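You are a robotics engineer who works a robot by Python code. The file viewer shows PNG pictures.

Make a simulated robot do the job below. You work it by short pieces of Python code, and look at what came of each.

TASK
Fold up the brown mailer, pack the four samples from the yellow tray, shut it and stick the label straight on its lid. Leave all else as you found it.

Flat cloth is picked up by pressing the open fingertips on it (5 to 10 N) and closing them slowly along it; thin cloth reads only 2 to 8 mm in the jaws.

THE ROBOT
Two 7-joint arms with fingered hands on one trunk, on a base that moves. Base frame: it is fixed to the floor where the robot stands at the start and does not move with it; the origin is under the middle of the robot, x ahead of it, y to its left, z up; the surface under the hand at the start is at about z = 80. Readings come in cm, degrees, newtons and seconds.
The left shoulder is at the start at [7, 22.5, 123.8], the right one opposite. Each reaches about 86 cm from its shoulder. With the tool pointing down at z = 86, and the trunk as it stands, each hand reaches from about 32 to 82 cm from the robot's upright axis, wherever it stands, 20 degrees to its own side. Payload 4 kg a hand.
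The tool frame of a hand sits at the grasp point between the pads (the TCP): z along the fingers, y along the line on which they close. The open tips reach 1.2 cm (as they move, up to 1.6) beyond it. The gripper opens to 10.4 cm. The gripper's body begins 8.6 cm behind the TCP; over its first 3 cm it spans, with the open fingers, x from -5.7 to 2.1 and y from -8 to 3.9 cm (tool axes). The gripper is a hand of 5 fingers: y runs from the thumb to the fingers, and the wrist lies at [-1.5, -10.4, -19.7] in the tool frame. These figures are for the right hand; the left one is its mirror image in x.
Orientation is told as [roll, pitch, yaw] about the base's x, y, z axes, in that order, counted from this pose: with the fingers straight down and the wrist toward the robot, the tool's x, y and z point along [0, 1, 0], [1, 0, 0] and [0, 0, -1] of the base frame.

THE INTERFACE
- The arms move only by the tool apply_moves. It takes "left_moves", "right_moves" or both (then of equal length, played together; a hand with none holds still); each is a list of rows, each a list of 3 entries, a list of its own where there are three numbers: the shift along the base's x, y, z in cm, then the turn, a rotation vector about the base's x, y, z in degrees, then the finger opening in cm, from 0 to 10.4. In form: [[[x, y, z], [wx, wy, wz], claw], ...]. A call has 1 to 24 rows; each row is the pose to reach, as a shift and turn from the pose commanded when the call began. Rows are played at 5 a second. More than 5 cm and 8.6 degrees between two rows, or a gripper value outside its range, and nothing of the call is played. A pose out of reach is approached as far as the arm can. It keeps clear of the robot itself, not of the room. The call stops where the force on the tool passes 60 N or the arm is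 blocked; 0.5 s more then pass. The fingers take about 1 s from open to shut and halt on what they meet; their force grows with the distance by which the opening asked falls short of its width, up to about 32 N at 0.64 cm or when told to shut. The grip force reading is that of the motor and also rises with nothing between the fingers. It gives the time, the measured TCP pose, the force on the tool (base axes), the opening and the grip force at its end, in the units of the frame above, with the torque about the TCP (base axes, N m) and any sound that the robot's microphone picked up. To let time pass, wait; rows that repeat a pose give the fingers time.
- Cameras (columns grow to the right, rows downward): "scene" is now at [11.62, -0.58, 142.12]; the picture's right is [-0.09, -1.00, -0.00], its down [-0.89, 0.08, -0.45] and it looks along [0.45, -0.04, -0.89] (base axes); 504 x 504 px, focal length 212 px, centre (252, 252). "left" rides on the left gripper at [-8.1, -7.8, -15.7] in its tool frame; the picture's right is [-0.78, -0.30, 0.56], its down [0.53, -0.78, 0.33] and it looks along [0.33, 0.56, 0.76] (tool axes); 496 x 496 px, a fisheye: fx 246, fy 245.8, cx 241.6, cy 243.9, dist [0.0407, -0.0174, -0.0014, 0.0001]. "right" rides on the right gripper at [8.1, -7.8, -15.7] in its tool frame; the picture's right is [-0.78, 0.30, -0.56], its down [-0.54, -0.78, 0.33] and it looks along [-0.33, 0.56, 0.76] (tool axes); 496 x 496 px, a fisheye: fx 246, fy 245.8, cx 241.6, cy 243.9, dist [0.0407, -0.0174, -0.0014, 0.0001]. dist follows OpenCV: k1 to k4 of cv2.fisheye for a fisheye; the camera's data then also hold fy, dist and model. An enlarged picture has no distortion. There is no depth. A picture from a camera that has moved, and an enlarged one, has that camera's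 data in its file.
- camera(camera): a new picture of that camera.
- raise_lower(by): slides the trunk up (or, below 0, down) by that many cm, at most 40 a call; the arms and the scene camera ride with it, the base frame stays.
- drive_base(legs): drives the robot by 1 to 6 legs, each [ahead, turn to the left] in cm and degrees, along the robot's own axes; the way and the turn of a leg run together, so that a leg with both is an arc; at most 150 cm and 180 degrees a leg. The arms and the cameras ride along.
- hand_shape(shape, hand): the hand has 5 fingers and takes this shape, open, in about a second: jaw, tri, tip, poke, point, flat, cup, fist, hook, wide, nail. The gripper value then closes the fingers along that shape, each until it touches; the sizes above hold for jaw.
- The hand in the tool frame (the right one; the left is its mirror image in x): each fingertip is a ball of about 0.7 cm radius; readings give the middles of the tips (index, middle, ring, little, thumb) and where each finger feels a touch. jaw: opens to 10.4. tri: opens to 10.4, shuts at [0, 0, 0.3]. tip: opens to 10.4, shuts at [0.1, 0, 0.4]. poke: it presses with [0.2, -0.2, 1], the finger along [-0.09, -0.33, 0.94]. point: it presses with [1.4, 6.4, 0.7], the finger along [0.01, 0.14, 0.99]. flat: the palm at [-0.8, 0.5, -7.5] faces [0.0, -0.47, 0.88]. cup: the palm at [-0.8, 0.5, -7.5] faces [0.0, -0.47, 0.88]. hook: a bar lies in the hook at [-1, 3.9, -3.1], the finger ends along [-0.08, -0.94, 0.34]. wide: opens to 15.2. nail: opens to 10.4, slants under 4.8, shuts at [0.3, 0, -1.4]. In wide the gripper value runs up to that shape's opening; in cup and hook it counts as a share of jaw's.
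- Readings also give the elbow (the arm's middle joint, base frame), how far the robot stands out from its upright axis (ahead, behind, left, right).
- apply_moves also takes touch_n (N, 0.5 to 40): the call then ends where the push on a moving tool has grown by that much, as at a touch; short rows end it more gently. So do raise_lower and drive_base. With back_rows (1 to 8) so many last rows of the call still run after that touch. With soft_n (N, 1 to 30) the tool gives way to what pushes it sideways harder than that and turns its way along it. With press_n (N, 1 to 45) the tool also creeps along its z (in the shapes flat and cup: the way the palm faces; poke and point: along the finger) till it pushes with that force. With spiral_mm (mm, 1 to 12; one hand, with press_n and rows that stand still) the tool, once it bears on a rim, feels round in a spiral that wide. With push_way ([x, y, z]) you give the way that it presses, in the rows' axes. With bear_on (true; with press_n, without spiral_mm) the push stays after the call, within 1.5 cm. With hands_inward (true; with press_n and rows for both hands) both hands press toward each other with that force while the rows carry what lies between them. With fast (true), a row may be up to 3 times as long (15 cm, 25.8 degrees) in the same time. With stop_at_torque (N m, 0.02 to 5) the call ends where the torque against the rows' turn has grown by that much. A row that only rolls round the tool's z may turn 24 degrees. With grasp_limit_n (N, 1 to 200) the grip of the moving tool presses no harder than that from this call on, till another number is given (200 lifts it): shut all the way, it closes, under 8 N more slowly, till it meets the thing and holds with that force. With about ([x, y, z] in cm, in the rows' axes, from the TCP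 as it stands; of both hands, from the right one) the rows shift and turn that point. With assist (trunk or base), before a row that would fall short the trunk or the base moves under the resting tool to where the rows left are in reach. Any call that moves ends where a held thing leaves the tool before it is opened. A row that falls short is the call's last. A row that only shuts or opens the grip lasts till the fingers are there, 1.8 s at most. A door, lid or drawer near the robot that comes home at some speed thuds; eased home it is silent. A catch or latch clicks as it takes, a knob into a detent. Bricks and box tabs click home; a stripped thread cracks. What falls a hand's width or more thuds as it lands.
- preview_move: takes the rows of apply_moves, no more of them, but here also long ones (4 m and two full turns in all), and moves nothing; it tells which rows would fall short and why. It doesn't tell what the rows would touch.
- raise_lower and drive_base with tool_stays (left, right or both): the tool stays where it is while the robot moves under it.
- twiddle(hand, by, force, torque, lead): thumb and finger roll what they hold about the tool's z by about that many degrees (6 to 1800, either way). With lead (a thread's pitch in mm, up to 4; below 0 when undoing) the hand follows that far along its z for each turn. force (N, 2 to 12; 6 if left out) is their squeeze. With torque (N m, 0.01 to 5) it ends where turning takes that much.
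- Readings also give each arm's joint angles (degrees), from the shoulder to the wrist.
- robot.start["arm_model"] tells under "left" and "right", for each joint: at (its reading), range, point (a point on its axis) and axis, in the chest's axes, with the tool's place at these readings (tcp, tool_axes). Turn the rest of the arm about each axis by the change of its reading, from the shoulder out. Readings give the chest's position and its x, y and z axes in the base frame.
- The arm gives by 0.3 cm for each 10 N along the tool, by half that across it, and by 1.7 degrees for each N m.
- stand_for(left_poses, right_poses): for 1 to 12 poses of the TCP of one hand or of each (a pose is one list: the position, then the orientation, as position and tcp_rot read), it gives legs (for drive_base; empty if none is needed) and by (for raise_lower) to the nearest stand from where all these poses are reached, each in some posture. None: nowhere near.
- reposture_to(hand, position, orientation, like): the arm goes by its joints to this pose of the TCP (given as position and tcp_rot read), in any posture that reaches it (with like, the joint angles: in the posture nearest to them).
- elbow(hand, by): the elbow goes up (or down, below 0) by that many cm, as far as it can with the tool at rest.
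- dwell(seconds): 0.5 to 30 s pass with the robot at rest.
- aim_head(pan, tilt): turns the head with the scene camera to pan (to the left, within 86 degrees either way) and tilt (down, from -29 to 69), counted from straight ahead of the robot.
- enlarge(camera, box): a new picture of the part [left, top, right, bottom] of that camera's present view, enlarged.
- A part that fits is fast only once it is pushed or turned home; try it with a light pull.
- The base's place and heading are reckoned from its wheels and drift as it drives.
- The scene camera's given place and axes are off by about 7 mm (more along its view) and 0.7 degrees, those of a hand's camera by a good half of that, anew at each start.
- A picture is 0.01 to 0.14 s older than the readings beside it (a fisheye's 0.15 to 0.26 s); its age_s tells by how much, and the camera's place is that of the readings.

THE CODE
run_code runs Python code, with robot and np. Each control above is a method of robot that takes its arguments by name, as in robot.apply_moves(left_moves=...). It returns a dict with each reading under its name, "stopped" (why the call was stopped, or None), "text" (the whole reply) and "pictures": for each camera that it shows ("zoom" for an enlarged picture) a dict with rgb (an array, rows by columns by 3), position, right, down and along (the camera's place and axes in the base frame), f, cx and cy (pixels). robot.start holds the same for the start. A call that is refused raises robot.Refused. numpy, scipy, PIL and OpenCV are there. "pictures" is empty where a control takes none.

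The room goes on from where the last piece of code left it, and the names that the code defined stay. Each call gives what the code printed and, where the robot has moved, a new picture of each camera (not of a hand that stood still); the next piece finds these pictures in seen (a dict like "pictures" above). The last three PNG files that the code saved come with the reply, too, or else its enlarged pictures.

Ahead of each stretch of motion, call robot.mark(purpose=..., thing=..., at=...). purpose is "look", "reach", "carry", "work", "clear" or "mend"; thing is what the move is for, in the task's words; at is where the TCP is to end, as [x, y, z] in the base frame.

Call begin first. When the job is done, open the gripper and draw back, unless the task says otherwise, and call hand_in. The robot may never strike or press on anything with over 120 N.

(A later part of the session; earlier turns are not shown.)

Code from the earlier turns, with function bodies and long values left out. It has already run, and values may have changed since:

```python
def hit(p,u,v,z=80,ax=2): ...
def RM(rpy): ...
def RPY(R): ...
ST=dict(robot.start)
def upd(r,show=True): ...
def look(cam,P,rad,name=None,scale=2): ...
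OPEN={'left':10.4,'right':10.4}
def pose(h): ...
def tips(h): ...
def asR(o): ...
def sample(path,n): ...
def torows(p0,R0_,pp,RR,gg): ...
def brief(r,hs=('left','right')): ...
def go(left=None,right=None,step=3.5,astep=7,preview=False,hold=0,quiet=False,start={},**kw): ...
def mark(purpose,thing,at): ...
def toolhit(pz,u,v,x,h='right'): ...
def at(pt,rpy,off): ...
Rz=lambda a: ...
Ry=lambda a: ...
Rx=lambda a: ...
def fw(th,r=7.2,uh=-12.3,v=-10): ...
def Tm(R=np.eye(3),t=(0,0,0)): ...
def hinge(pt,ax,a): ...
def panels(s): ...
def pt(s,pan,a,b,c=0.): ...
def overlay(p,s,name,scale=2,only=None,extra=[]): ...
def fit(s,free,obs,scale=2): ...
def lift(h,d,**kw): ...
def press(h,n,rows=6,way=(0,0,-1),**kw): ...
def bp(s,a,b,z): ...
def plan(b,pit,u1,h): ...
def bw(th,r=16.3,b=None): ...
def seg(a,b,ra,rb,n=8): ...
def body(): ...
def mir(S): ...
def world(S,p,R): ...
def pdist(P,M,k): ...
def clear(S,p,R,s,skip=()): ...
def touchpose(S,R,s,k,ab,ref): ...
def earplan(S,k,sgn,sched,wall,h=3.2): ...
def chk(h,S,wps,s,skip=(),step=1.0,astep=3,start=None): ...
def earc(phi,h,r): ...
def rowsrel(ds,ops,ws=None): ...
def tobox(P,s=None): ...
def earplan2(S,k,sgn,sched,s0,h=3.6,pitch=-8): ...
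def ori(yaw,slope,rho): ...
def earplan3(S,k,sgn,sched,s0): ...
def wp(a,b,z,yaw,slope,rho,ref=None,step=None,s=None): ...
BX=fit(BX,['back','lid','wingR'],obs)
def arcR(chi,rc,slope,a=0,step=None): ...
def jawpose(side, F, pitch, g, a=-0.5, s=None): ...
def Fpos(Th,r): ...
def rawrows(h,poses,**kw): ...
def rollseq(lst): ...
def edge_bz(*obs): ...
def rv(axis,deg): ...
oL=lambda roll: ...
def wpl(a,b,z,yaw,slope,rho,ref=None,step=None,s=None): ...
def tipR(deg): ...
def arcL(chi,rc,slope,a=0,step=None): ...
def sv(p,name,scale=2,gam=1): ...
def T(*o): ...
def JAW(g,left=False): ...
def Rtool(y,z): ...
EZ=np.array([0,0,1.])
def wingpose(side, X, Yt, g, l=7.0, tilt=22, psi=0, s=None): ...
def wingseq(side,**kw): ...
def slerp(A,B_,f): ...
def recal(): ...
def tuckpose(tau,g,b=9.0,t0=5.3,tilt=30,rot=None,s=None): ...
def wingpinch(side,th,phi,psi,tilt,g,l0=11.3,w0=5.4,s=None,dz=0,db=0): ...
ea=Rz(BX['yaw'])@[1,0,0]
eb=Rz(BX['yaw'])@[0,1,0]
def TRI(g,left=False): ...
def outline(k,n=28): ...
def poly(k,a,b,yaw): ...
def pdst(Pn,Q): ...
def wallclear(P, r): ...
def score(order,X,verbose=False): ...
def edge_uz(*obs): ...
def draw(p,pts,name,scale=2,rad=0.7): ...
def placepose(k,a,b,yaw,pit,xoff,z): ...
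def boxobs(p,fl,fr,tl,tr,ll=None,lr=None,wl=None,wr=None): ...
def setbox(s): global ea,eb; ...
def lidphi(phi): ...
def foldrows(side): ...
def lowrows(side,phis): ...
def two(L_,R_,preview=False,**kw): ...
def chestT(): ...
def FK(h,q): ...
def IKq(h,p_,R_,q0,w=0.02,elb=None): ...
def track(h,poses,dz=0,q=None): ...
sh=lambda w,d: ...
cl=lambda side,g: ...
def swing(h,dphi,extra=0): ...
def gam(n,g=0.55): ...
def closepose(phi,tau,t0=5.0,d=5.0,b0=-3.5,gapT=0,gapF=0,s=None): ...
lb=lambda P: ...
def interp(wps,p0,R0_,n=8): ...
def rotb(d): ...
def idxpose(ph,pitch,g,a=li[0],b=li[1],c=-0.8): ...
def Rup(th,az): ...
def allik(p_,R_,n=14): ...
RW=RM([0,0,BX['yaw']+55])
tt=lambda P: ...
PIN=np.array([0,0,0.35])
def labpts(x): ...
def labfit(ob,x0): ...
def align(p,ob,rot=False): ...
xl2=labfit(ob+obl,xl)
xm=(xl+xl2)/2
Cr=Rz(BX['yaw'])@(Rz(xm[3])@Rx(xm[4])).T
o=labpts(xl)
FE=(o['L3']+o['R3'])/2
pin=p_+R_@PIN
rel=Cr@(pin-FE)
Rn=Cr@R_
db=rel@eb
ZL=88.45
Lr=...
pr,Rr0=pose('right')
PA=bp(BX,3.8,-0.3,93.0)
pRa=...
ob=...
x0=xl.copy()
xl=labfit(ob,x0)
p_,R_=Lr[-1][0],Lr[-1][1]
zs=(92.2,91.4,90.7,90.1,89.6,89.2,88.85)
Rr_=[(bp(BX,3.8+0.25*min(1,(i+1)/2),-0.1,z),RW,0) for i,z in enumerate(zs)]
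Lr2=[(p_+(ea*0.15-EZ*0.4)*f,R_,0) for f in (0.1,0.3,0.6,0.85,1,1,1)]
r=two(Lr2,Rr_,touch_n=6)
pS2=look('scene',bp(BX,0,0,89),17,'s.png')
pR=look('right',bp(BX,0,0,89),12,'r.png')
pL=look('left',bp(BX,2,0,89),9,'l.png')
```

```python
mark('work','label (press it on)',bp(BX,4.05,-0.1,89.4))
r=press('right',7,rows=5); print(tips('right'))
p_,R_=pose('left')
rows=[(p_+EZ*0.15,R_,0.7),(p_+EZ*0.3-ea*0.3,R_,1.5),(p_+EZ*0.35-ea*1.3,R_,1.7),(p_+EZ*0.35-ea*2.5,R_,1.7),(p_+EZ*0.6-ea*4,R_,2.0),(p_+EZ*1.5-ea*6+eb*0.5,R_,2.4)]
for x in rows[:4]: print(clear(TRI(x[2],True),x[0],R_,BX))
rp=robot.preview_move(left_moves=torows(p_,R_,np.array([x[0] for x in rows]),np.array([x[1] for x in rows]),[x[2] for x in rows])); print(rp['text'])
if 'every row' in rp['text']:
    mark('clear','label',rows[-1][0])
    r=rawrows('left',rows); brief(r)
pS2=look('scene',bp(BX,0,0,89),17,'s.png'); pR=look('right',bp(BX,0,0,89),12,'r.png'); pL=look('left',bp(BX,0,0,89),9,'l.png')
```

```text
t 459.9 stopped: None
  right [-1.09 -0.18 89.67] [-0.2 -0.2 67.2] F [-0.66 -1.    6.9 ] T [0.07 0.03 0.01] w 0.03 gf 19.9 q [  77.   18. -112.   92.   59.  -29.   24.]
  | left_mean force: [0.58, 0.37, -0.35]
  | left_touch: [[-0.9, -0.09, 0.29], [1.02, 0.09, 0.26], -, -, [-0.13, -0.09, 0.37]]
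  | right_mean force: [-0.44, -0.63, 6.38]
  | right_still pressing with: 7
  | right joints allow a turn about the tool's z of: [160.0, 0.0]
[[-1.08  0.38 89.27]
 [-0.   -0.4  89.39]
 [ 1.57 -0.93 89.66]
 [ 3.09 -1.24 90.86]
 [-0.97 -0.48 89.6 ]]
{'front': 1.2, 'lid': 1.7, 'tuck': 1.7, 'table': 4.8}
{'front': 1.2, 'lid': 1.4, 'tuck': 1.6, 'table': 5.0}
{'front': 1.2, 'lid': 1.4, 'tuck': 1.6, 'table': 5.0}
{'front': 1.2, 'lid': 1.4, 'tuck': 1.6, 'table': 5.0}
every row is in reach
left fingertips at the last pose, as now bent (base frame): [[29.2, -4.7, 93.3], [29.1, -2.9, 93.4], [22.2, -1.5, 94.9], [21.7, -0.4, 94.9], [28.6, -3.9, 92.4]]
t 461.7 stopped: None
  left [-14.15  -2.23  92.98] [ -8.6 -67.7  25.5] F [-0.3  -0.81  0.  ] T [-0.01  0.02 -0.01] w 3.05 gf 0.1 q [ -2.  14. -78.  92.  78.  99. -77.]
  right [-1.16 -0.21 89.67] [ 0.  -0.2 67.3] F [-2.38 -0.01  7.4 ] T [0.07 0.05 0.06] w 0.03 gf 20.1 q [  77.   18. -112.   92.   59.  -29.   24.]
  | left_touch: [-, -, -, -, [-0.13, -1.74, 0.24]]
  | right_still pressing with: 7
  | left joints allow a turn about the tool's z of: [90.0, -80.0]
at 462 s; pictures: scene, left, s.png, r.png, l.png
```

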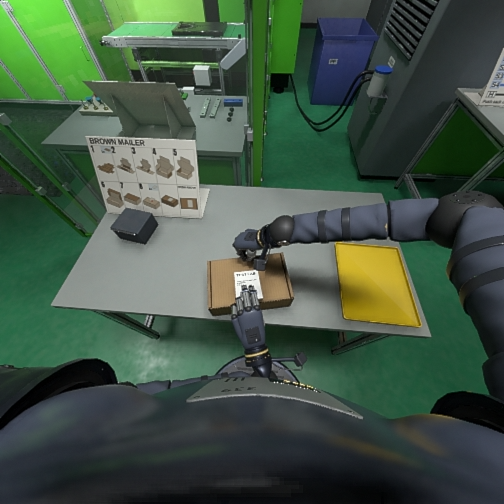

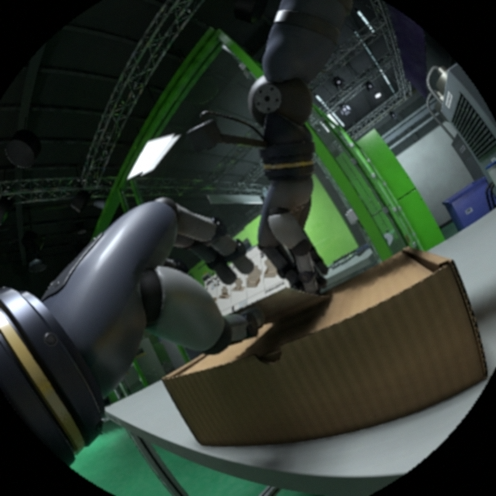

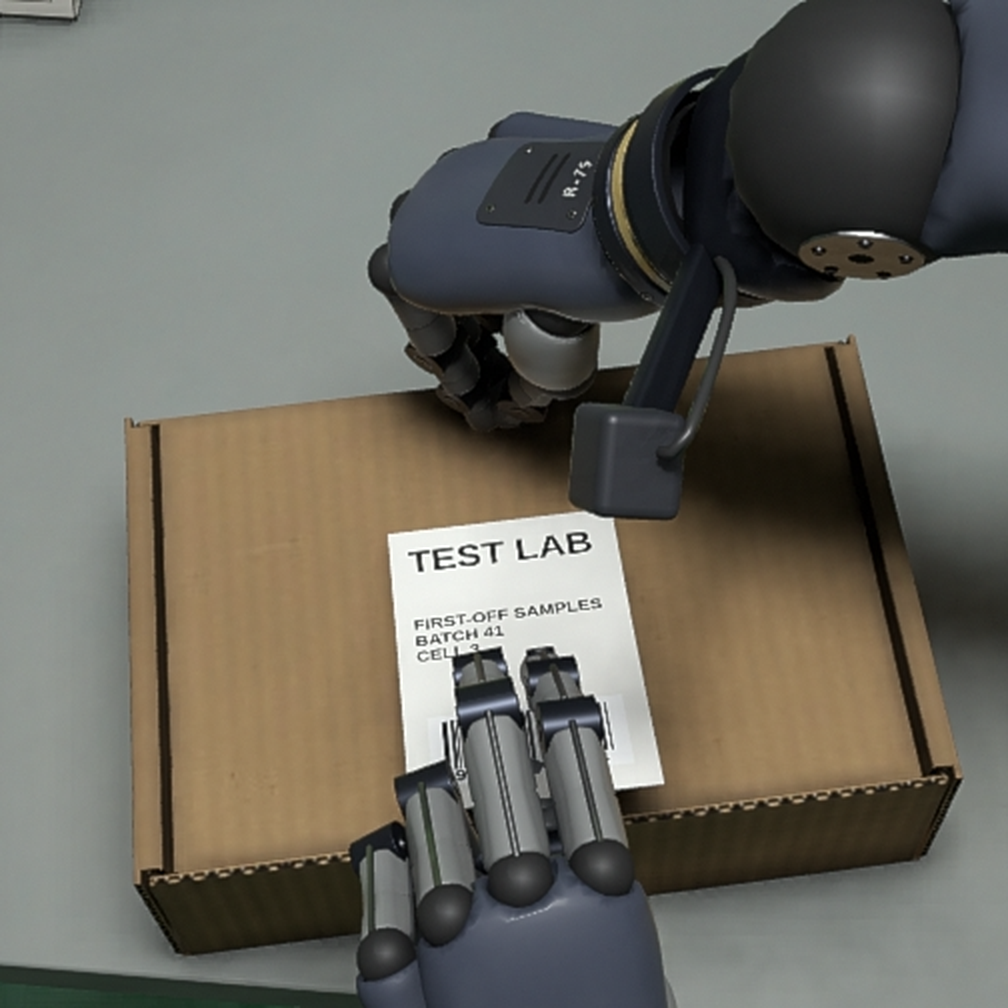

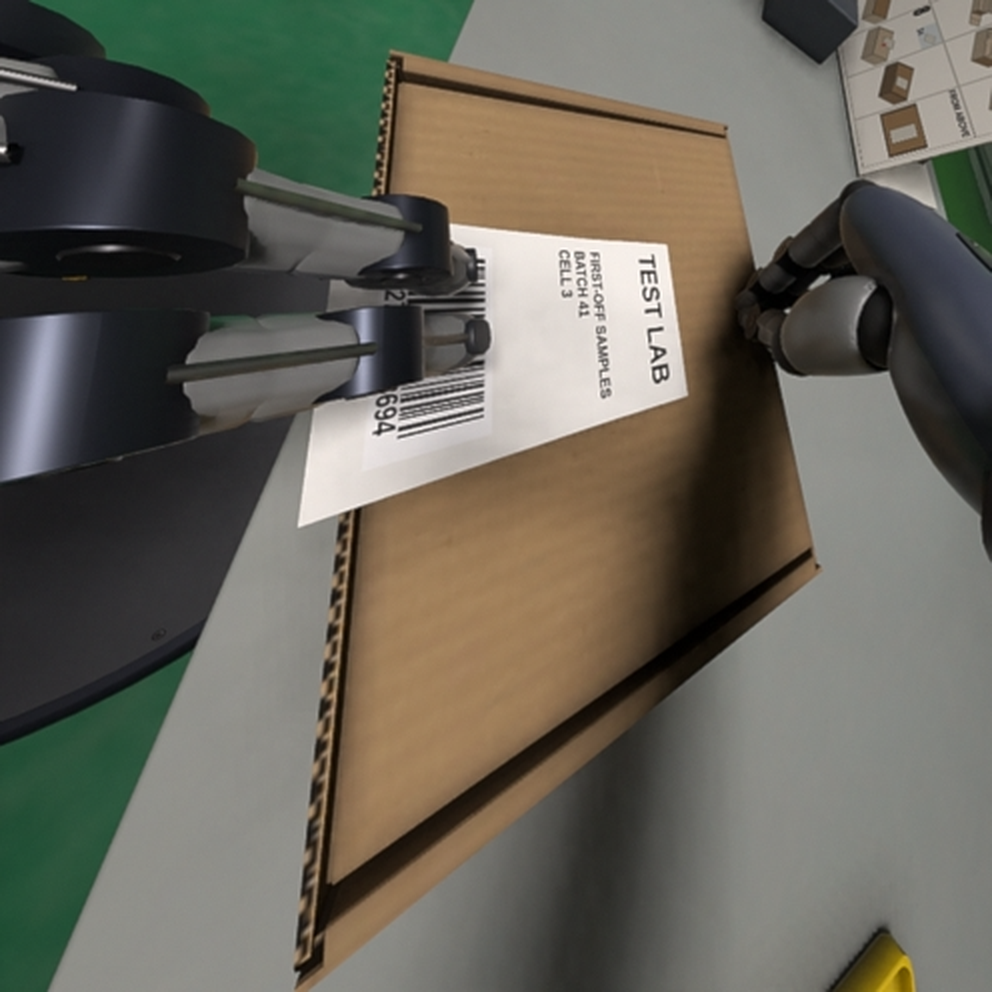

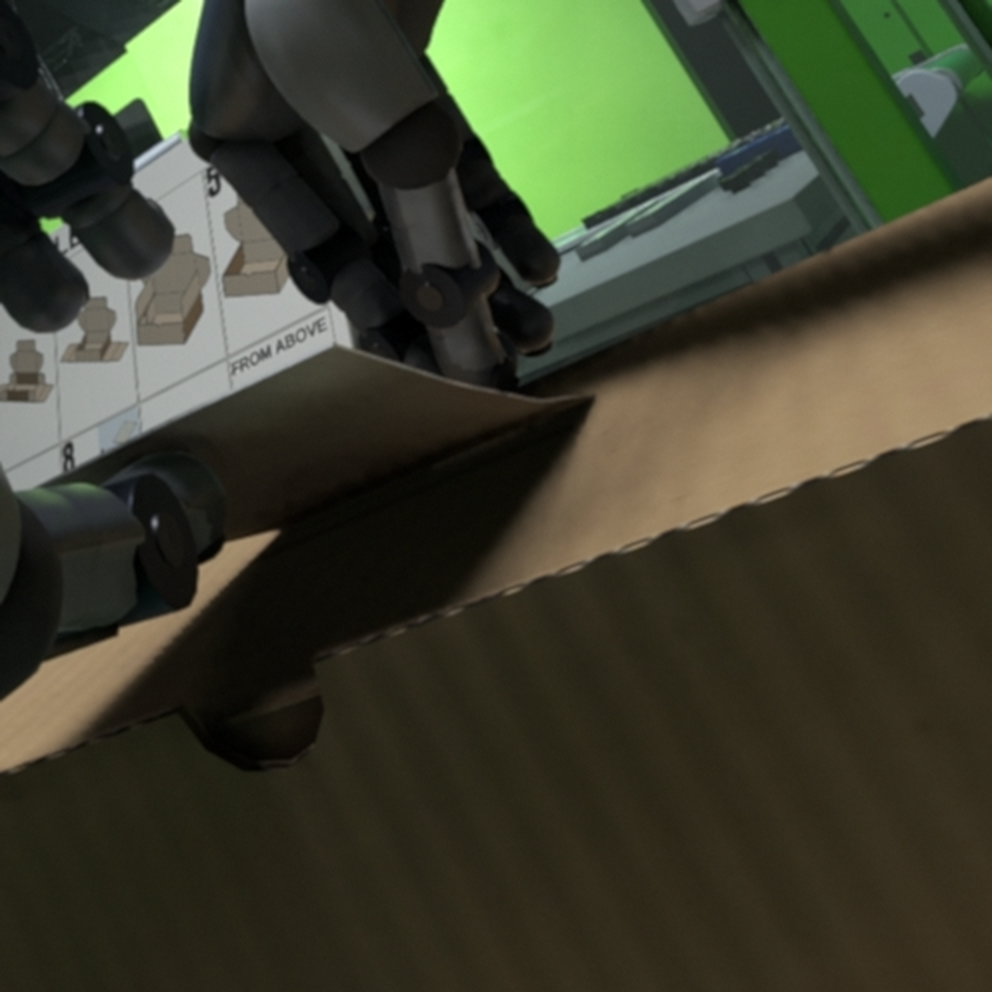

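```python
print(r['text'])
sS=fit(BX,['x','y','yaw'],[(pS2,'sideL',8.2,21.25,128,420),(pS2,'sideL',-8.2,21.25,135,874),(pS2,'floor',-8.2,12.85,179,953),(pS2,'floor',-8.2,-12.85,922,857),(pS2,'sideR',-8.2,-21.25,960,767),(pS2,'sideR',8.2,-21.25,853,338)])
setbox(sS)
pRa=align(pR,[(pt(BX,'sideL',8.2,21.25),727,127),(pt(BX,'sideR',8.2,-21.25),820,570),(pt(BX,'sideR',-8.2,-21.25),298,988),(pt(BX,'sideL',-8.2,21.25),391,52)],True)
ob=[(pS2,'L3',388,534,1),(pS2,'R0',663,784,1),(pRa,'R0',298,527,1),(pRa,'L3',667,244,1),(pRa,'R3',688,396,1),(pL,'R0',336,345,.7),(pL,'R3',596,397,.5)]
x0=xl.copy(); x0[:3]=bp(BX,-8,0,92.7); x0[5:]=[24,-5,-5]
xl=labfit(ob,x0)
for k,v in labpts(xl).items(): print(k,tobox(v))
print('thumb',tobox(tips('left')[4]),'idx',tobox(tips('left')[0]),tobox(tips('left')[1]),'R idx',tobox(tips('right')[0]))
pL2=look('left',tips('left')[4],4,'l.png')
```

```text
clock: 461.7
left_position: [28.47, -3.82, 92.98]
left_tcp_rot: [-8.6, -67.7, 10.6]
left_ft_force: [-0.5, -0.7, 0.0]
left_ft_torque: [-0.01, 0.02, -0.01]
left_gripper_width: 3.05
left_gripper_force: 0.1
left_shape: tri
left_fingertips: [[-0.94, 1.95, 0.43], [0.91, 1.95, 0.45], [2.43, -0.72, -5.76], [3.74, -0.81, -6.27], [0.04, -2.37, 0.19]]
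left_touch: [-, -, -, -, [-0.13, -1.74, 0.24]]
left_joint angles: [-1.7, 13.6, -77.8, 92.4, 77.8, 98.9, -77.2]
left_elbow: [7.72, 26.24, 98.86]
right_position: [41.54, -5.22, 89.67]
right_tcp_rot: [0.0, -0.2, 52.4]
right_ft_force: [-2.3, 0.6, 7.4]
right_still pressing with: 7
right_ft_torque: [0.08, 0.03, 0.06]
right_gripper_width: 0.03
right_gripper_force: 20.1
right_shape: jaw
right_fingertips: [[0.21, 0.52, 0.4], [-1.09, 0.22, 0.28], [-2.75, 0.34, 0.02], [-4.27, 0.65, -1.17], [-0.23, -0.22, 0.07]]
right_joint angles: [76.7, 17.8, -112.3, 92.1, 59.0, -29.2, 24.4]
right_elbow: [23.38, -38.84, 123.17]
left joints allow a turn about the tool's z of: [90.0, -80.0]
trunk travel left (down, up): [-80.7, 13.3]
robot x, y, heading: [-5.24, 0.74, -14.6]
stands out: [53.9, 27.0, 34.8, 38.1]
chest position: [-5.83, 0.72, 131.14]
chest axes: [[0.9665, -0.2568, 0.0007], [0.2568, 0.9665, 0.0003], [-0.0007, -0.0001, 1.0]]
head pan, tilt: [5.0, 58.0]
{'x': -7.57, 'y': -1.71, 'yaw': 11.89} res cm [0.1  0.16 0.17 0.15 0.23 0.11]
[-0.09 -0.07  0.11 -0.28  0.7   0.07] [0.09 0.08 0.04 0.06]
[-15.79  -2.93  91.53  11.74  -0.21  16.11  -0.     0.  ] [0.07 0.13 0.02 0.06 0.07 0.07 0.1 ]
L0 [-8.29  4.35 91.52]
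R0 [-8.31 -3.35 91.54]
L1 [-4.64  4.33 90.46]
R1 [-4.66 -3.37 90.49]
L2 [-0.98  4.32 89.41]
R2 [-1.   -3.38 89.43]
L3 [ 2.67  4.3  88.35]
R3 [ 2.65 -3.4  88.38]
thumb [-7.25  0.69 90.71] idx [-5.33  0.12 94.68] [-5.5   1.96 94.56] R idx [ 6.71  0.69 89.27]
at 462 s; pictures: l.png
```

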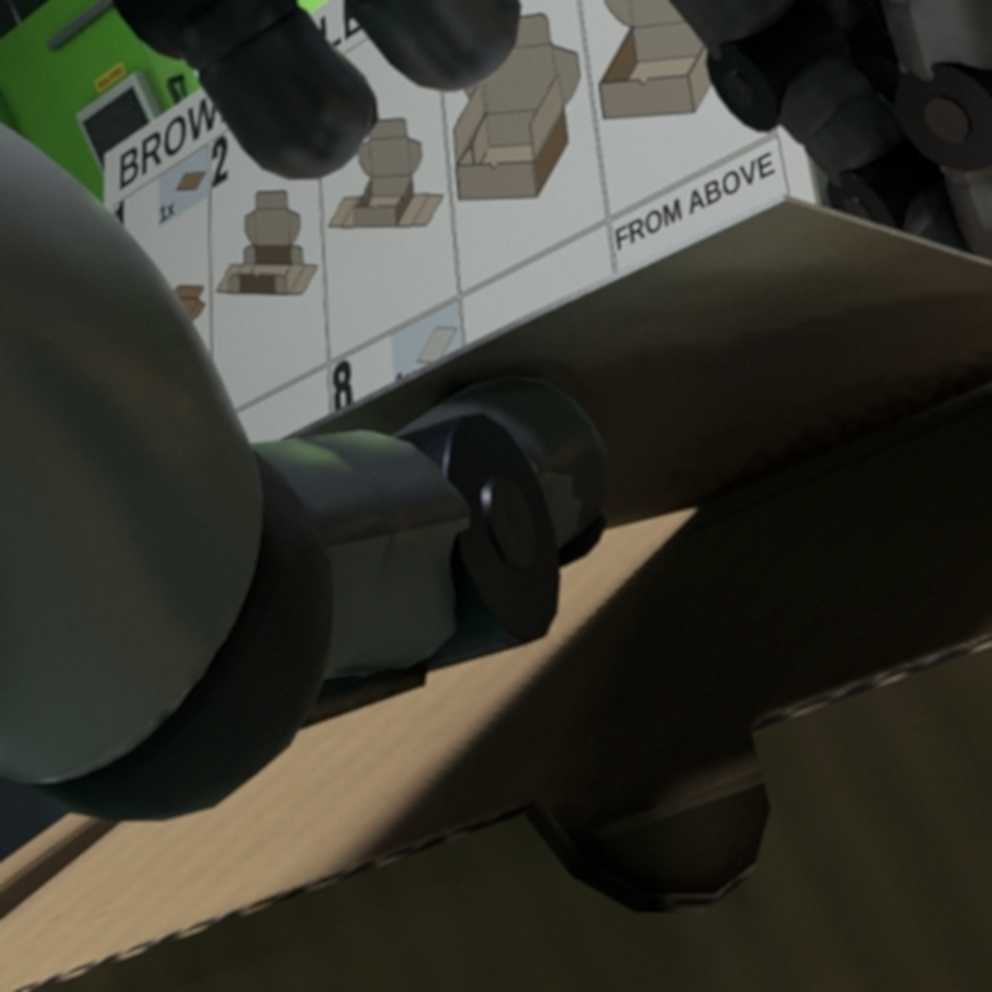

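```python
p_,R_=pose('left')
mark('mend','label',p_+EZ*2.3+ea*1.6)
r=robot.apply_moves(left_moves=[[[0,0,0],[0,0,0],0]],grasp_limit_n=8); upd(r,False); OPEN['left']=0; brief(r,['left'])
p_,R_=pose('left')
r=rawrows('left',[(p_+EZ*h+ea*f,R_,0) for h,f in((0.8,0.45),(1.6,1.0),(2.3,1.6))]); brief(r); print(ST['left_fingertips'])
pS2=look('scene',bp(BX,0,0,89),17,'s.png'); pR=look('right',bp(BX,0,0,89),12,'r.png'); pL=look('left',bp(BX,0,0,90),9,'l.png')
```

```text
t 465.1 stopped: None
  left [-14.28  -2.29  92.94] [ -8.6 -67.7  25.6] F [ 0.17 -0.26 -0.5 ] T [-0.01  0.04 -0.01] w 0.3 gf 8.4 q [ -2.  14. -78.  92.  78.  99. -77.]
  | left_mean force: [0.04, 0.07, 0.18]
  | left_touch: [[-0.82, -0.39, 0.13], [0.85, -0.39, 0.22], -, -, [-0.1, -0.52, 0.23]]
  | right_mean force: [-1.96, 0.06, 7.76]
  | right_still pressing with: 7
  | left joints allow a turn about the tool's z of: [90.0, -70.0]
t 466.1 stopped: None
  left [-12.59  -1.95  95.26] [ -8.5 -67.6  25.5] F [0.  0.  0.4] T [ 0.02 -0.   -0.01] w 0.0 gf 7.4 q [ -1.  15. -76.  97.  79.  96. -81.]
  right [-1.15 -0.21 89.67] [ 0.  -0.2 67.3] F [-1.09 -0.19  8.1 ] T [0.06 0.05 0.01] w 0.03 gf 19.4 q [  77.   18. -112.   92.   59.  -29.   24.]
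  | left_touch: [[-0.63, -0.49, 0.25], [0.89, -0.5, 0.23], -, -, [-0.08, -0.5, 0.29]]
  | right_still pressing with: 7
  | left joints allow a turn about the tool's z of: [90.0, -80.0]
[[-0.8, 0.03, 0.3], [0.93, 0.06, 0.45], [2.48, -0.53, -6.54], [3.71, -0.47, -7.14], [-0.04, -1.13, 0.25]]
at 466 s; pictures: scene, left, s.png, r.png, l.png
```

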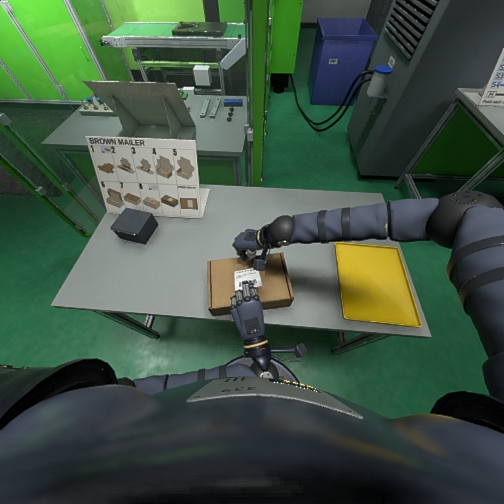

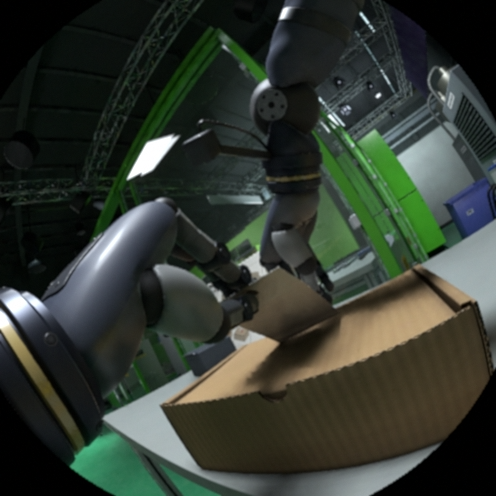

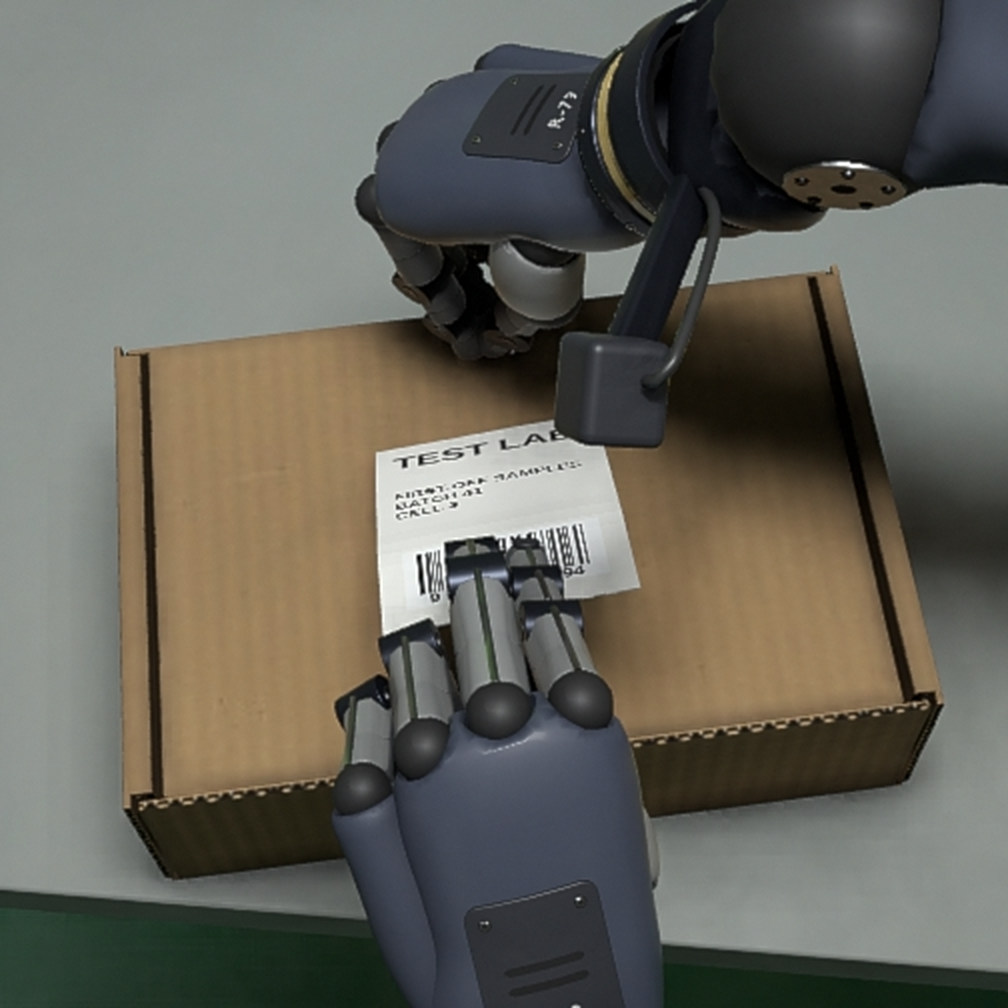

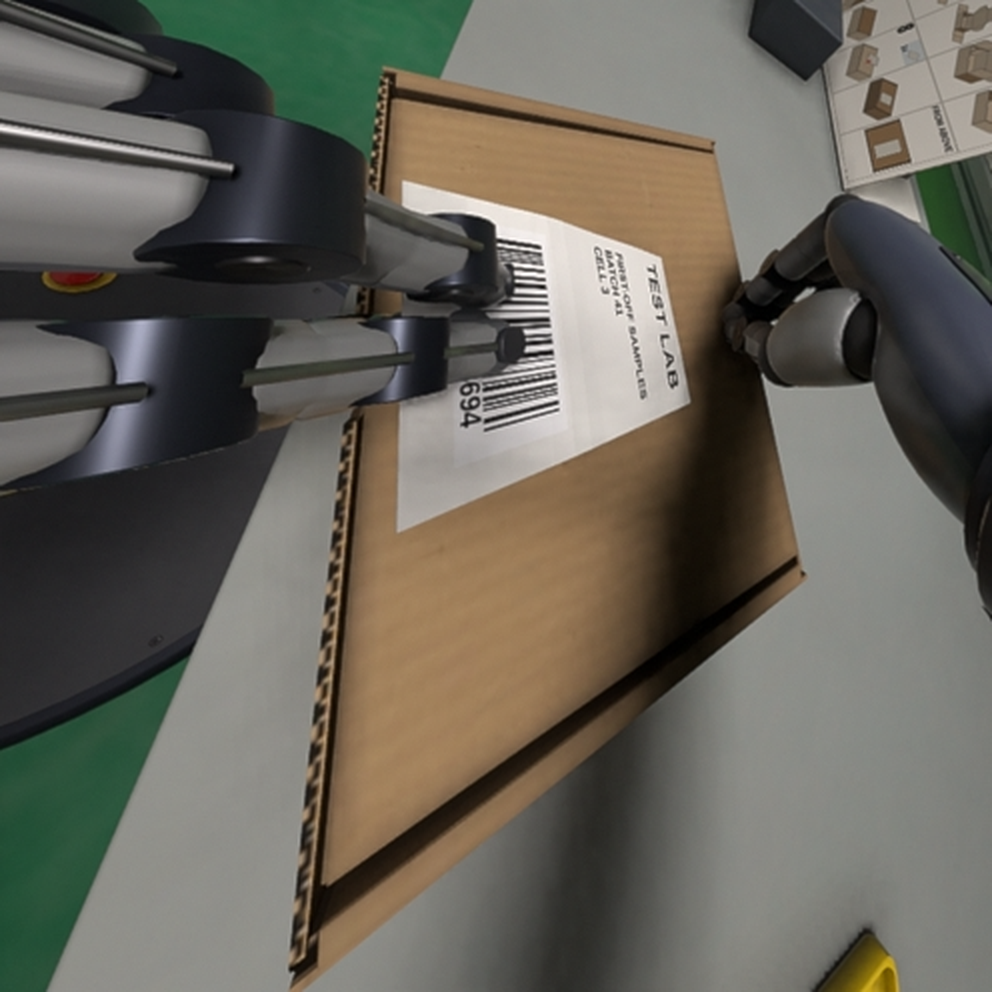

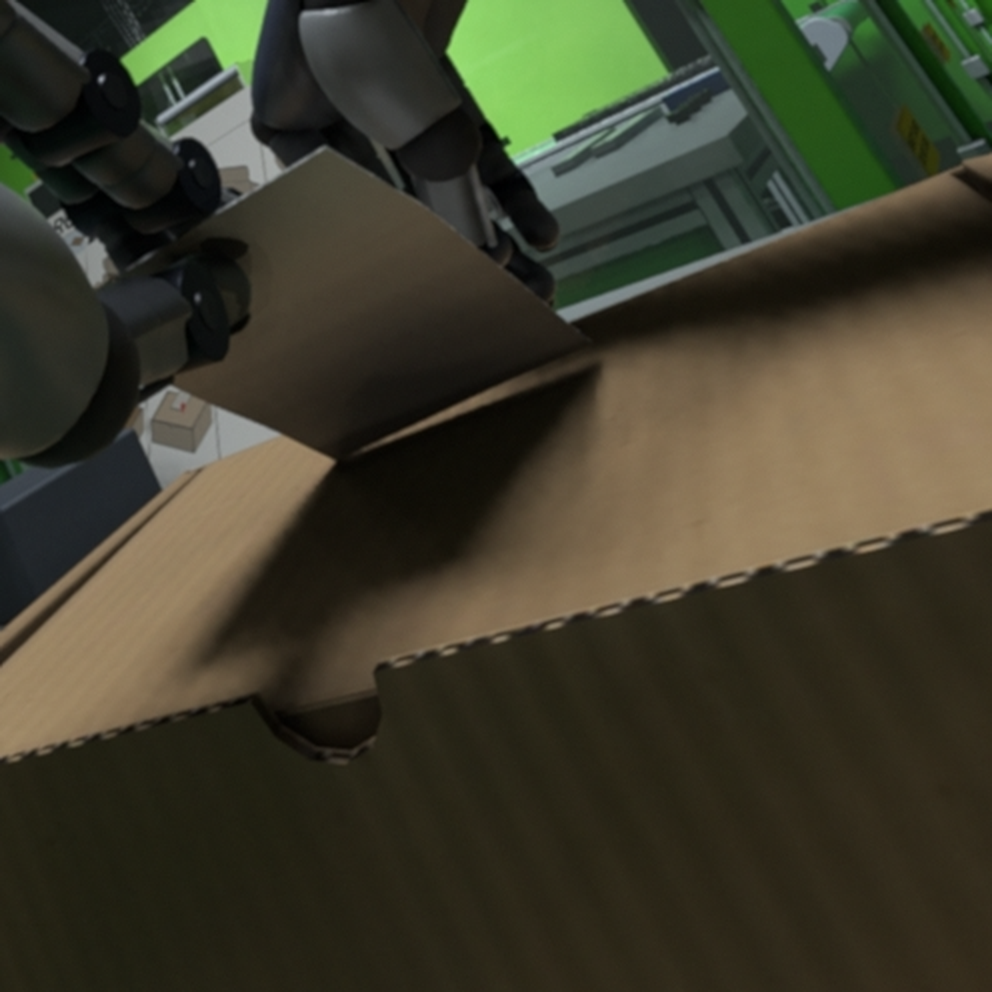

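```python
sS=fit(BX,['x','y','yaw'],[(pS2,'sideL',8.2,21.25,118,349),(pS2,'sideL',-8.2,21.25,124,799),(pS2,'floor',-8.2,12.85,167,877),(pS2,'floor',-8.2,-12.85,905,782),(pS2,'sideR',-8.2,-21.25,941,693),(pS2,'sideR',8.2,-21.25,835,268)])
setbox(sS)
pRa=align(pR,[(pt(BX,'sideL',8.2,21.25),714,143),(pt(BX,'sideR',8.2,-21.25),805,577),(pt(BX,'sideL',-8.2,21.25),385,68),(pt(BX,'sideR',-8.2,-21.25),292,990)],True)
ob=[(pS2,'L3',376,453,1),(pS2,'R0',639,587,1),(pRa,'R0',397,533,1),(pRa,'L0',402,182,1),(pRa,'L3',657,252,1),(pRa,'R3',690,403,1),(pL,'R0',325,147,.7),(pL,'R3',593,342,.5),(pL,'L3',337,461,.5)]
x0=xl.copy(); x0[:3]=bp(BX,-6.5,0,95); x0[5:]=[27,12,2]
xl=labfit(ob,x0)
for k,v in labpts(xl).items(): print(k,tobox(v))
p_,R_=pose('left'); PIN2=np.array([0,-0.5,0.28]); print('pin',tobox(p_+R_@PIN2),BX['yaw'])
```

```text
{'x': -7.56, 'y': -1.7, 'yaw': 11.89} res cm [0.08 0.16 0.2  0.2  0.22 0.09]
[-0.18 -0.11  0.09 -0.16  0.43  0.13] [0.1  0.07 0.06 0.04]
[-13.81  -2.53  95.    14.73  -4.24  28.58   8.97   0.  ] [0.13 0.09 0.01 0.09 0.34 0.03 0.08 0.06 0.05]
L0 [-6.48  4.31 94.72]
R0 [-6.1  -3.36 95.29]
L1 [-3.14  4.34 92.9 ]
R1 [-2.76 -3.33 93.47]
L2 [-0.12  4.32 90.59]
R2 [ 0.26 -3.35 91.16]
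L3 [ 2.89  4.3  88.28]
R3 [ 3.27 -3.37 88.85]
pin [-4.9   0.76 94.69] 11.89
at 466 s; pictures: none, as the robot has not moved
```

```python
o=labpts(xl); FE=(o['L3']+o['R3'])/2
Cr=Rz(BX['yaw'])@(Rz(xl[3])@Rx(xl[4])).T
tgt=bp(BX,5.4,0,89.1); Pn=tgt+Cr@(p_-FE); Rn=Cr@R_
fs=(0.05,0.3,0.65,1.0); zs=(0.2,0.35,0.2,0)
Lr=[(p_+(Pn-p_)*f+EZ*z,slerp(R_,Rn,min(1,f*1.4)),0) for f,z in zip(fs,zs)]
pr,Rr0=pose('right'); RW=RM([0,0,BX['yaw']+55])
Rr_=[(bp(BX,a,b,z),RW,0) for a,b,z in((6.6,0,91.5),(6.2,0,93),(5.2,-0.1,93.6),(4.1,-0.1,93.6))]
r=two(Lr,Rr_,preview=True)
if 'every row' in r['text']:
    mark('mend','label',Pn)
    r=two(Lr,Rr_); brief(r); print(ST['left_fingertips'])
    pS2=look('scene',bp(BX,0,0,89),17,'s.png'); pR=look('right',bp(BX,0,0,89),12,'r.png'); pL=look('left',bp(BX,2,0,90),9,'l.png')
```

```text
every row is in reach
left fingertips at the last pose, as now bent (base frame): [[32.8, -5.4, 95.8], [32.9, -3.7, 95.8], [26.2, -2.2, 97.9], [25.7, -1.0, 98.1], [32.4, -4.7, 94.8]]
right fingertips at the last pose, as now bent (base frame): [[39.2, -4.8, 93.0], [40.1, -5.8, 93.1], [41.4, -6.8, 93.4], [42.8, -7.5, 94.6], [39.1, -5.6, 93.3]]
t 468.1 stopped: None
  left [-10.06  -1.99  95.94] [  2.9 -68.1  12.2] F [ 0.62 -1.18 -0.4 ] T [ 0.02 -0.01 -0.01] w 0.0 gf 8.2 q [  2.  16. -75.  99.  81.  91. -85.]
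  right [-3.54 -0.84 93.29] [-0.1  0.1 66.7] F [ 0.07  0.12 -0.2 ] T [ 0.02 -0.01  0.05] w 0.03 gf 20.2 q [  79.   22. -110.  102.   55.  -36.   30.]
  | left_touch: [[-0.63, -0.51, 0.3], [0.89, -0.49, 0.29], -, -, [-0.06, -0.43, 0.27]]
  | left joints allow a turn about the tool's z of: [110.0, -80.0]
  | right joints allow a turn about the tool's z of: [160.0, -10.0]
[[-0.8, 0.03, 0.3], [0.93, 0.06, 0.45], [2.48, -0.53, -6.54], [3.71, -0.47, -7.14], [-0.04, -1.13, 0.25]]
at 468 s; pictures: scene, right, left, s.png, r.png, l.png
```

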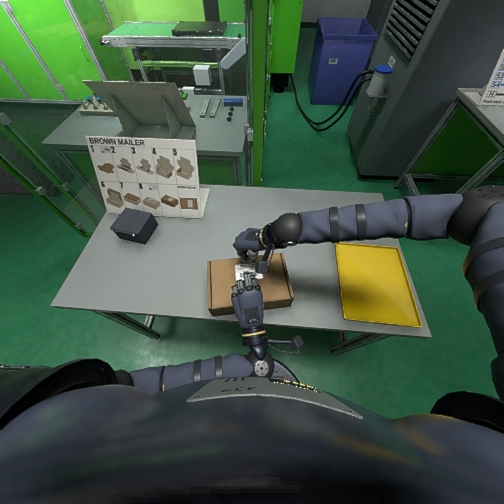

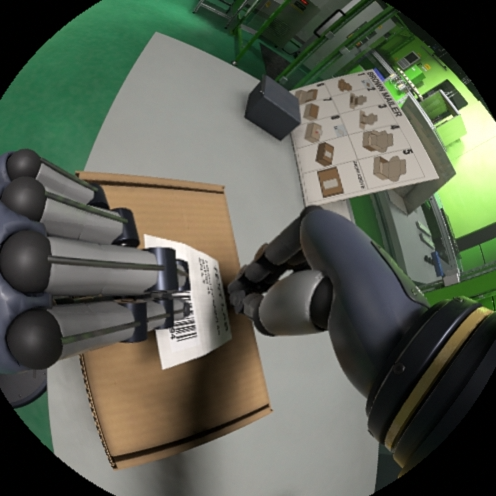

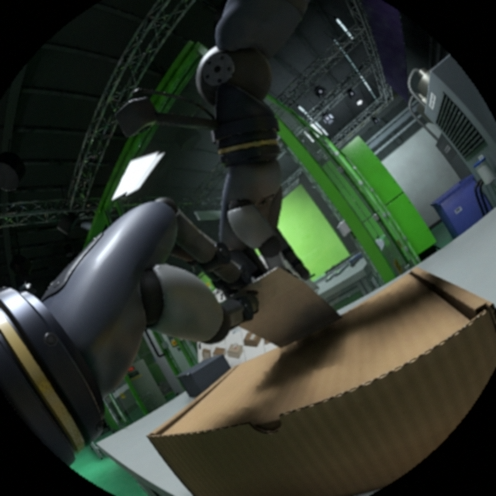

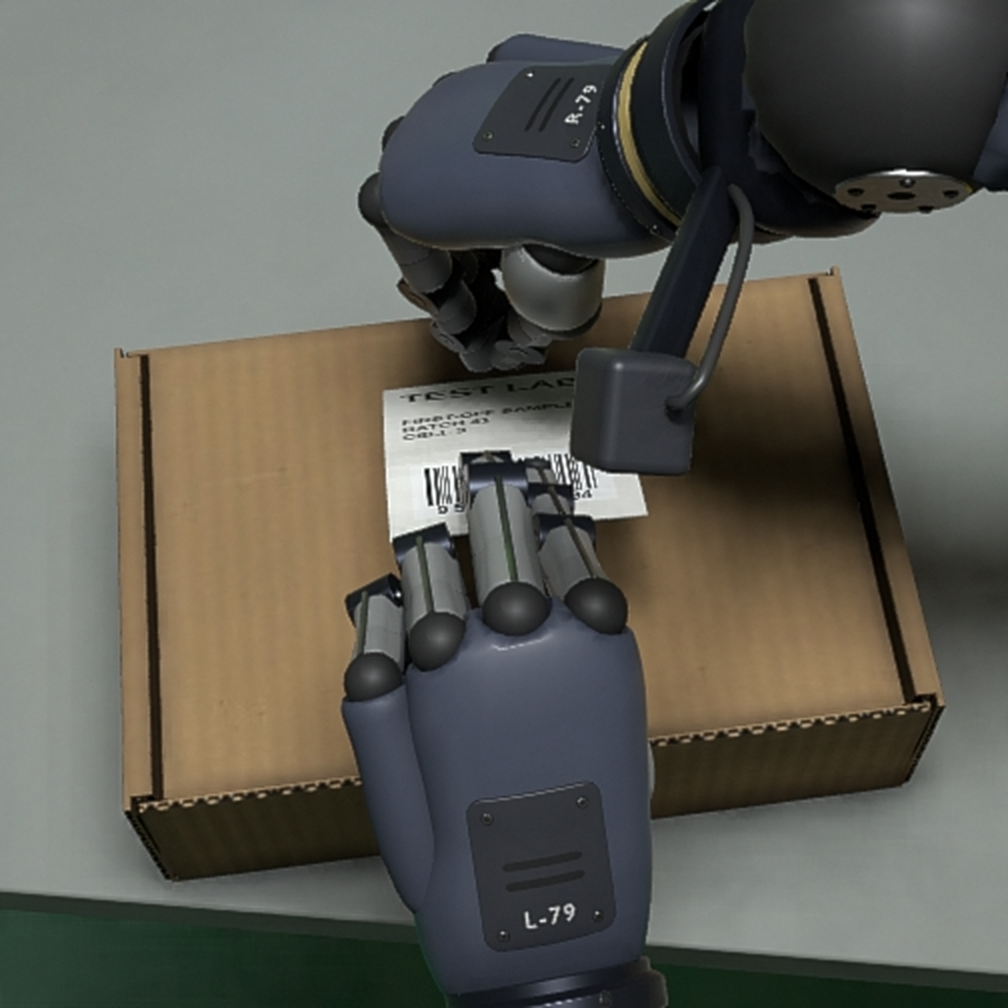

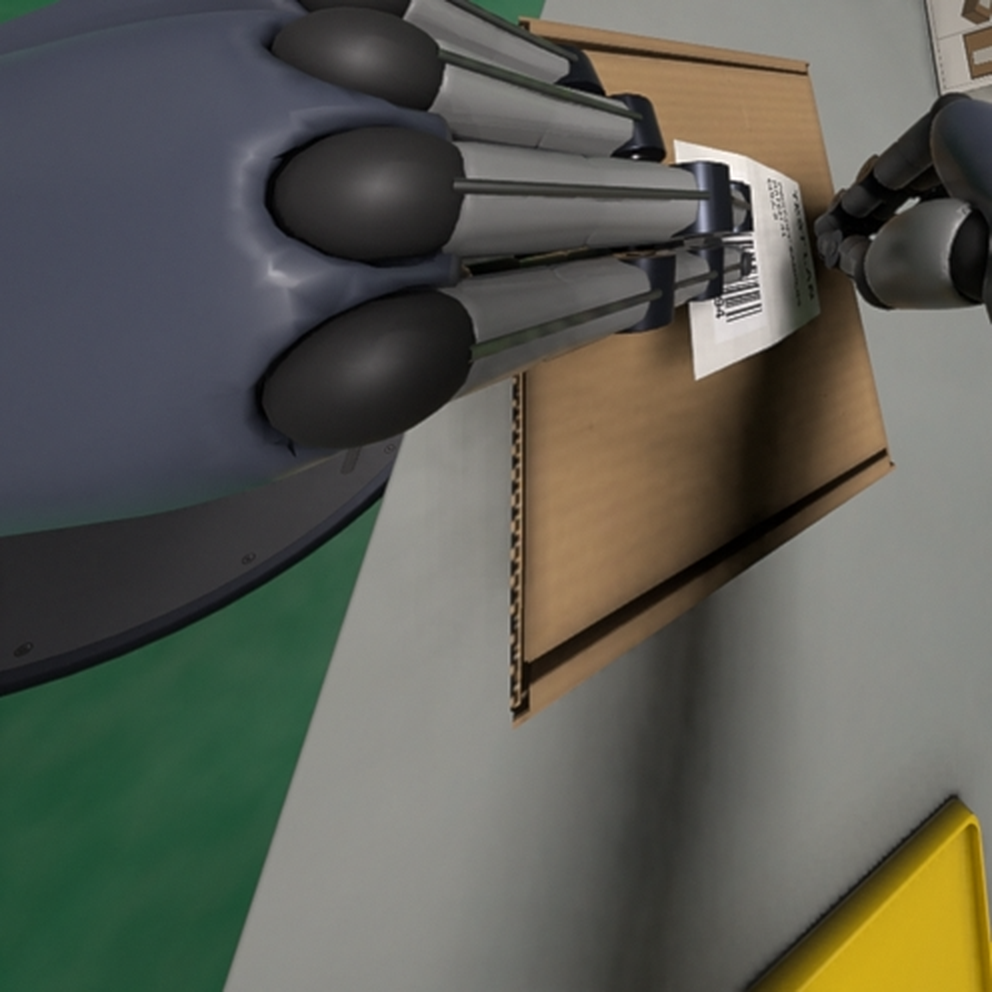

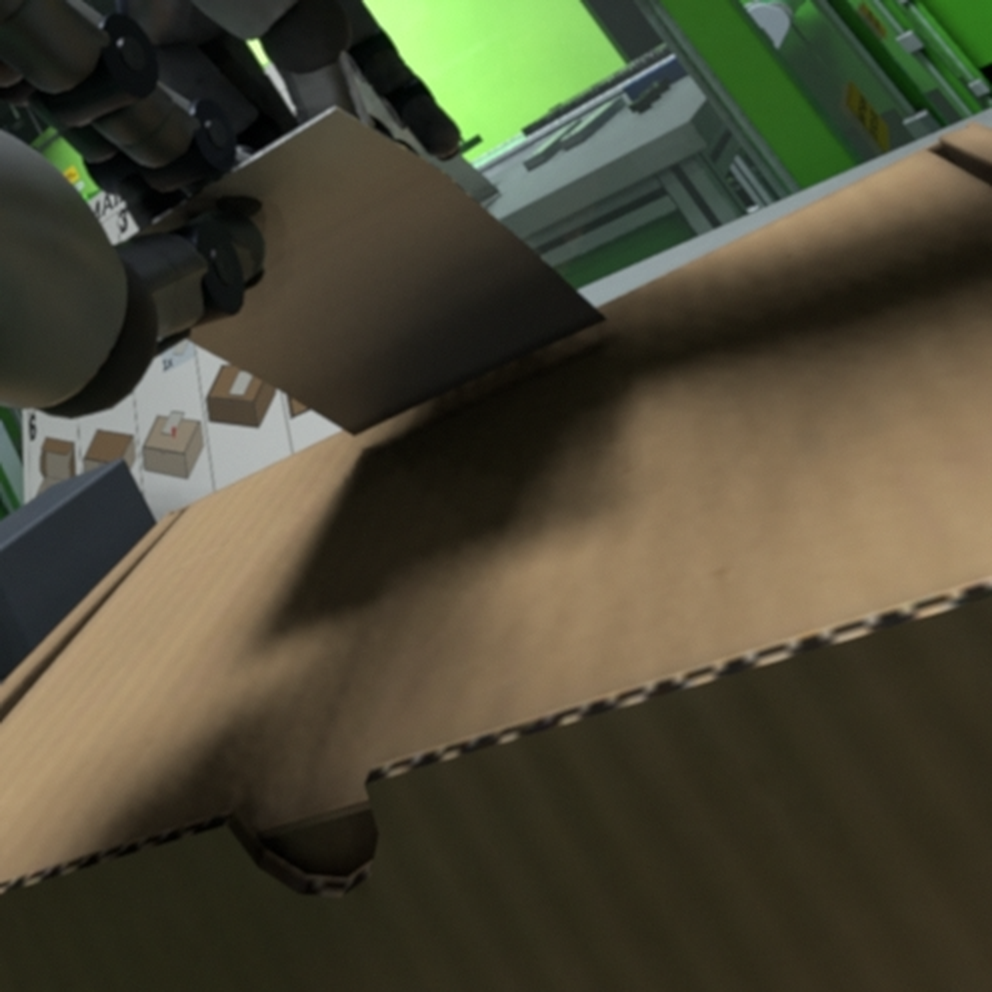

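```python
pRa=align(pR,[(pt(BX,'sideL',8.2,21.25),808,63),(pt(BX,'sideR',8.2,-21.25),894,465),(pt(BX,'sideL',-8.2,21.25),523,18),(pt(BX,'sideR',-8.2,-21.25),515,725)],True)
ob=[(pS2,'L3',384,391,1),(pS2,'R0',648,515,1),(pRa,'R0',696,379,1),(pRa,'L0',674,140,1),(pRa,'L3',797,178,1),(pRa,'R3',820,313,1),(pL,'R0',336,107,.7),(pL,'R3',606,320,.5),(pL,'L3',355,435,.5)]
x0=xl.copy(); x0[:3]=bp(BX,-4,0,96); x0[3:5]=[12,0]
xl=labfit(ob,x0)
for k,v in labpts(xl).items(): print(k,tobox(v))
p_,R_=pose('left'); print('pin',tobox(p_+R_@PIN2),BX['yaw'])
for th in (0,4,8):
  for h in (2.0,2.4,2.8):
    Rt=rotb(-th)@R_; print(th,h,clear(TRI(1.5,True),at(bp(BX,-3.6,0.4,88.3+h),Rt,PIN2),Rt,BX),RPY(Rt)[1])
```

```text
[-0.17 -0.48 -0.14  0.18  0.23  0.12] [0.05 0.07 0.07 0.04]
[-11.25  -2.56  95.58  11.52   0.46  37.73  -0.    -0.  ] [0.06 0.03 0.04 0.05 0.33 0.06 0.12 0.08 0.07]
L0 [-3.77  3.76 95.61]
R0 [-3.82 -3.93 95.55]
L1 [-0.76  3.76 93.29]
R1 [-0.81 -3.94 93.23]
L2 [ 2.24  3.76 90.96]
R2 [ 2.19 -3.94 90.9 ]
L3 [ 5.25  3.76 88.64]
R3 [ 5.2  -3.94 88.58]
pin [-2.43  0.24 95.37] 11.89
0 2.0 {'front': 0.4, 'lid': 0.4, 'tuck': 0.6, 'table': 4.0} -68.1
0 2.4 {'front': 0.7, 'lid': 0.8, 'tuck': 1.0, 'table': 4.4} -68.1
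0 2.8 {'front': 1.1, 'lid': 1.2, 'tuck': 1.4, 'table': 4.8} -68.1
4 2.0 {'lid': 0.4, 'front': 0.7, 'tuck': 0.9, 'table': 5.5} -64.10005970376388
4 2.4 {'lid': 0.8, 'front': 1.0, 'tuck': 1.3, 'table': 5.9} -64.10005970376388
4 2.8 {'lid': 1.2, 'front': 1.4, 'tuck': 1.7, 'table': 6.3} -64.10005970376388
8 2.0 {'lid': 0.5, 'front': 1.0, 'tuck': 1.2, 'table': 7.1} -60.10010437647959
8 2.4 {'lid': 0.9, 'front': 1.3, 'tuck': 1.5, 'table': 7.5} -60.10010437647959
8 2.8 {'lid': 1.3, 'front': 1.7, 'tuck': 1.9, 'table': 7.9} -60.10010437647959
at 468 s; pictures: none, as the robot has not moved
```

```python
Cr=Rz(BX['yaw'])@(Rz(xl[3])@Rx(xl[4])).T; Rn=rotb(-1)@Cr@R_
ZL=88.35
path=((-2.25,6.4),(-2.7,5.7),(-3.15,5.0),(-3.55,4.2),(-3.85,3.4),(-3.98,2.8),(-4.0,2.45),(-4.0,2.45),(-4.0,2.45),(-4.0,2.45))
Lr=[(at(bp(BX,a,0.3,ZL+h),Rn,PIN2),Rn,0) for a,h in path]
zs=(93.4,93.1,92.7,92.2,91.6,91.0,90.5,90.1,89.9,89.8)
Rr_=[(bp(BX,3.65,-0.25,z),RW,0) for z in zs]
mark('mend','label',Lr[-1][0])
r=two(Lr[:9],Rr_[:9],touch_n=6); brief(r)
mark('work','label (press it on)',bp(BX,3.65,-0.25,89.5))
r=press('right',10,rows=7); print([tobox(t) for t in tips('right')])
pS2=look('scene',bp(BX,0,0,89),17,'s.png'); pR=look('right',bp(BX,0,0,89),12,'r.png'); pL=look('left',bp(BX,2,0,89),9,'l.png')
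```

```text
t 471.7 stopped: None
  left [-11.62  -2.31  91.22] [  1.9 -67.   13.5] F [ 1.39 -0.56 -0.2 ] T [ 0.06 -0.02  0.01] w 0.0 gf 8.2 q [ -1.  14. -75.  90.  79.  94. -77.]
  right [-3.76 -1.27 90.  ] [-0.   0.1 67.2] F [0.21 0.78 0.1 ] T [ 0.02 -0.03  0.  ] w 0.03 gf 20.6 q [  75.   21. -111.   99.   51.  -33.   30.]
  | left_touch: [[-0.82, -0.57, 0.17], [0.87, -0.52, 0.35], -, -, [-0.14, -0.57, 0.31]]
  | left joints allow a turn about the tool's z of: [90.0, -80.0]
  | right joints allow a turn about the tool's z of: [160.0, -10.0]
t 473.3 stopped: None
  right [-3.8  -1.22 89.62] [-0.1 -0.4 67.3] F [-0.21 -1.92 10.2 ] T [ 0.07  0.01 -0.03] w 0.03 gf 19.7 q [  75.   21. -111.   99.   51.  -32.   30.]
  | left_mean force: [1.0, 0.33, -0.35]
  | left_touch: [[-0.98, -0.57, 0.27], [0.88, -0.6, 0.26], -, -, [-0.08, -0.57, 0.25]]
  | right_mean force: [-0.13, -1.54, 8.17]
  | right_still pressing with: 10
  | right joints allow a turn about the tool's z of: [160.0, -10.0]
[array([ 3.9 ,  0.25, 89.23]), array([ 4.8 , -0.74, 89.34]), array([ 6.24, -1.58, 89.61]), array([ 7.66, -2.19, 90.8 ]), array([ 3.84, -0.61, 89.55])]
at 473 s; pictures: scene, right, left, s.png, r.png, l.png
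```

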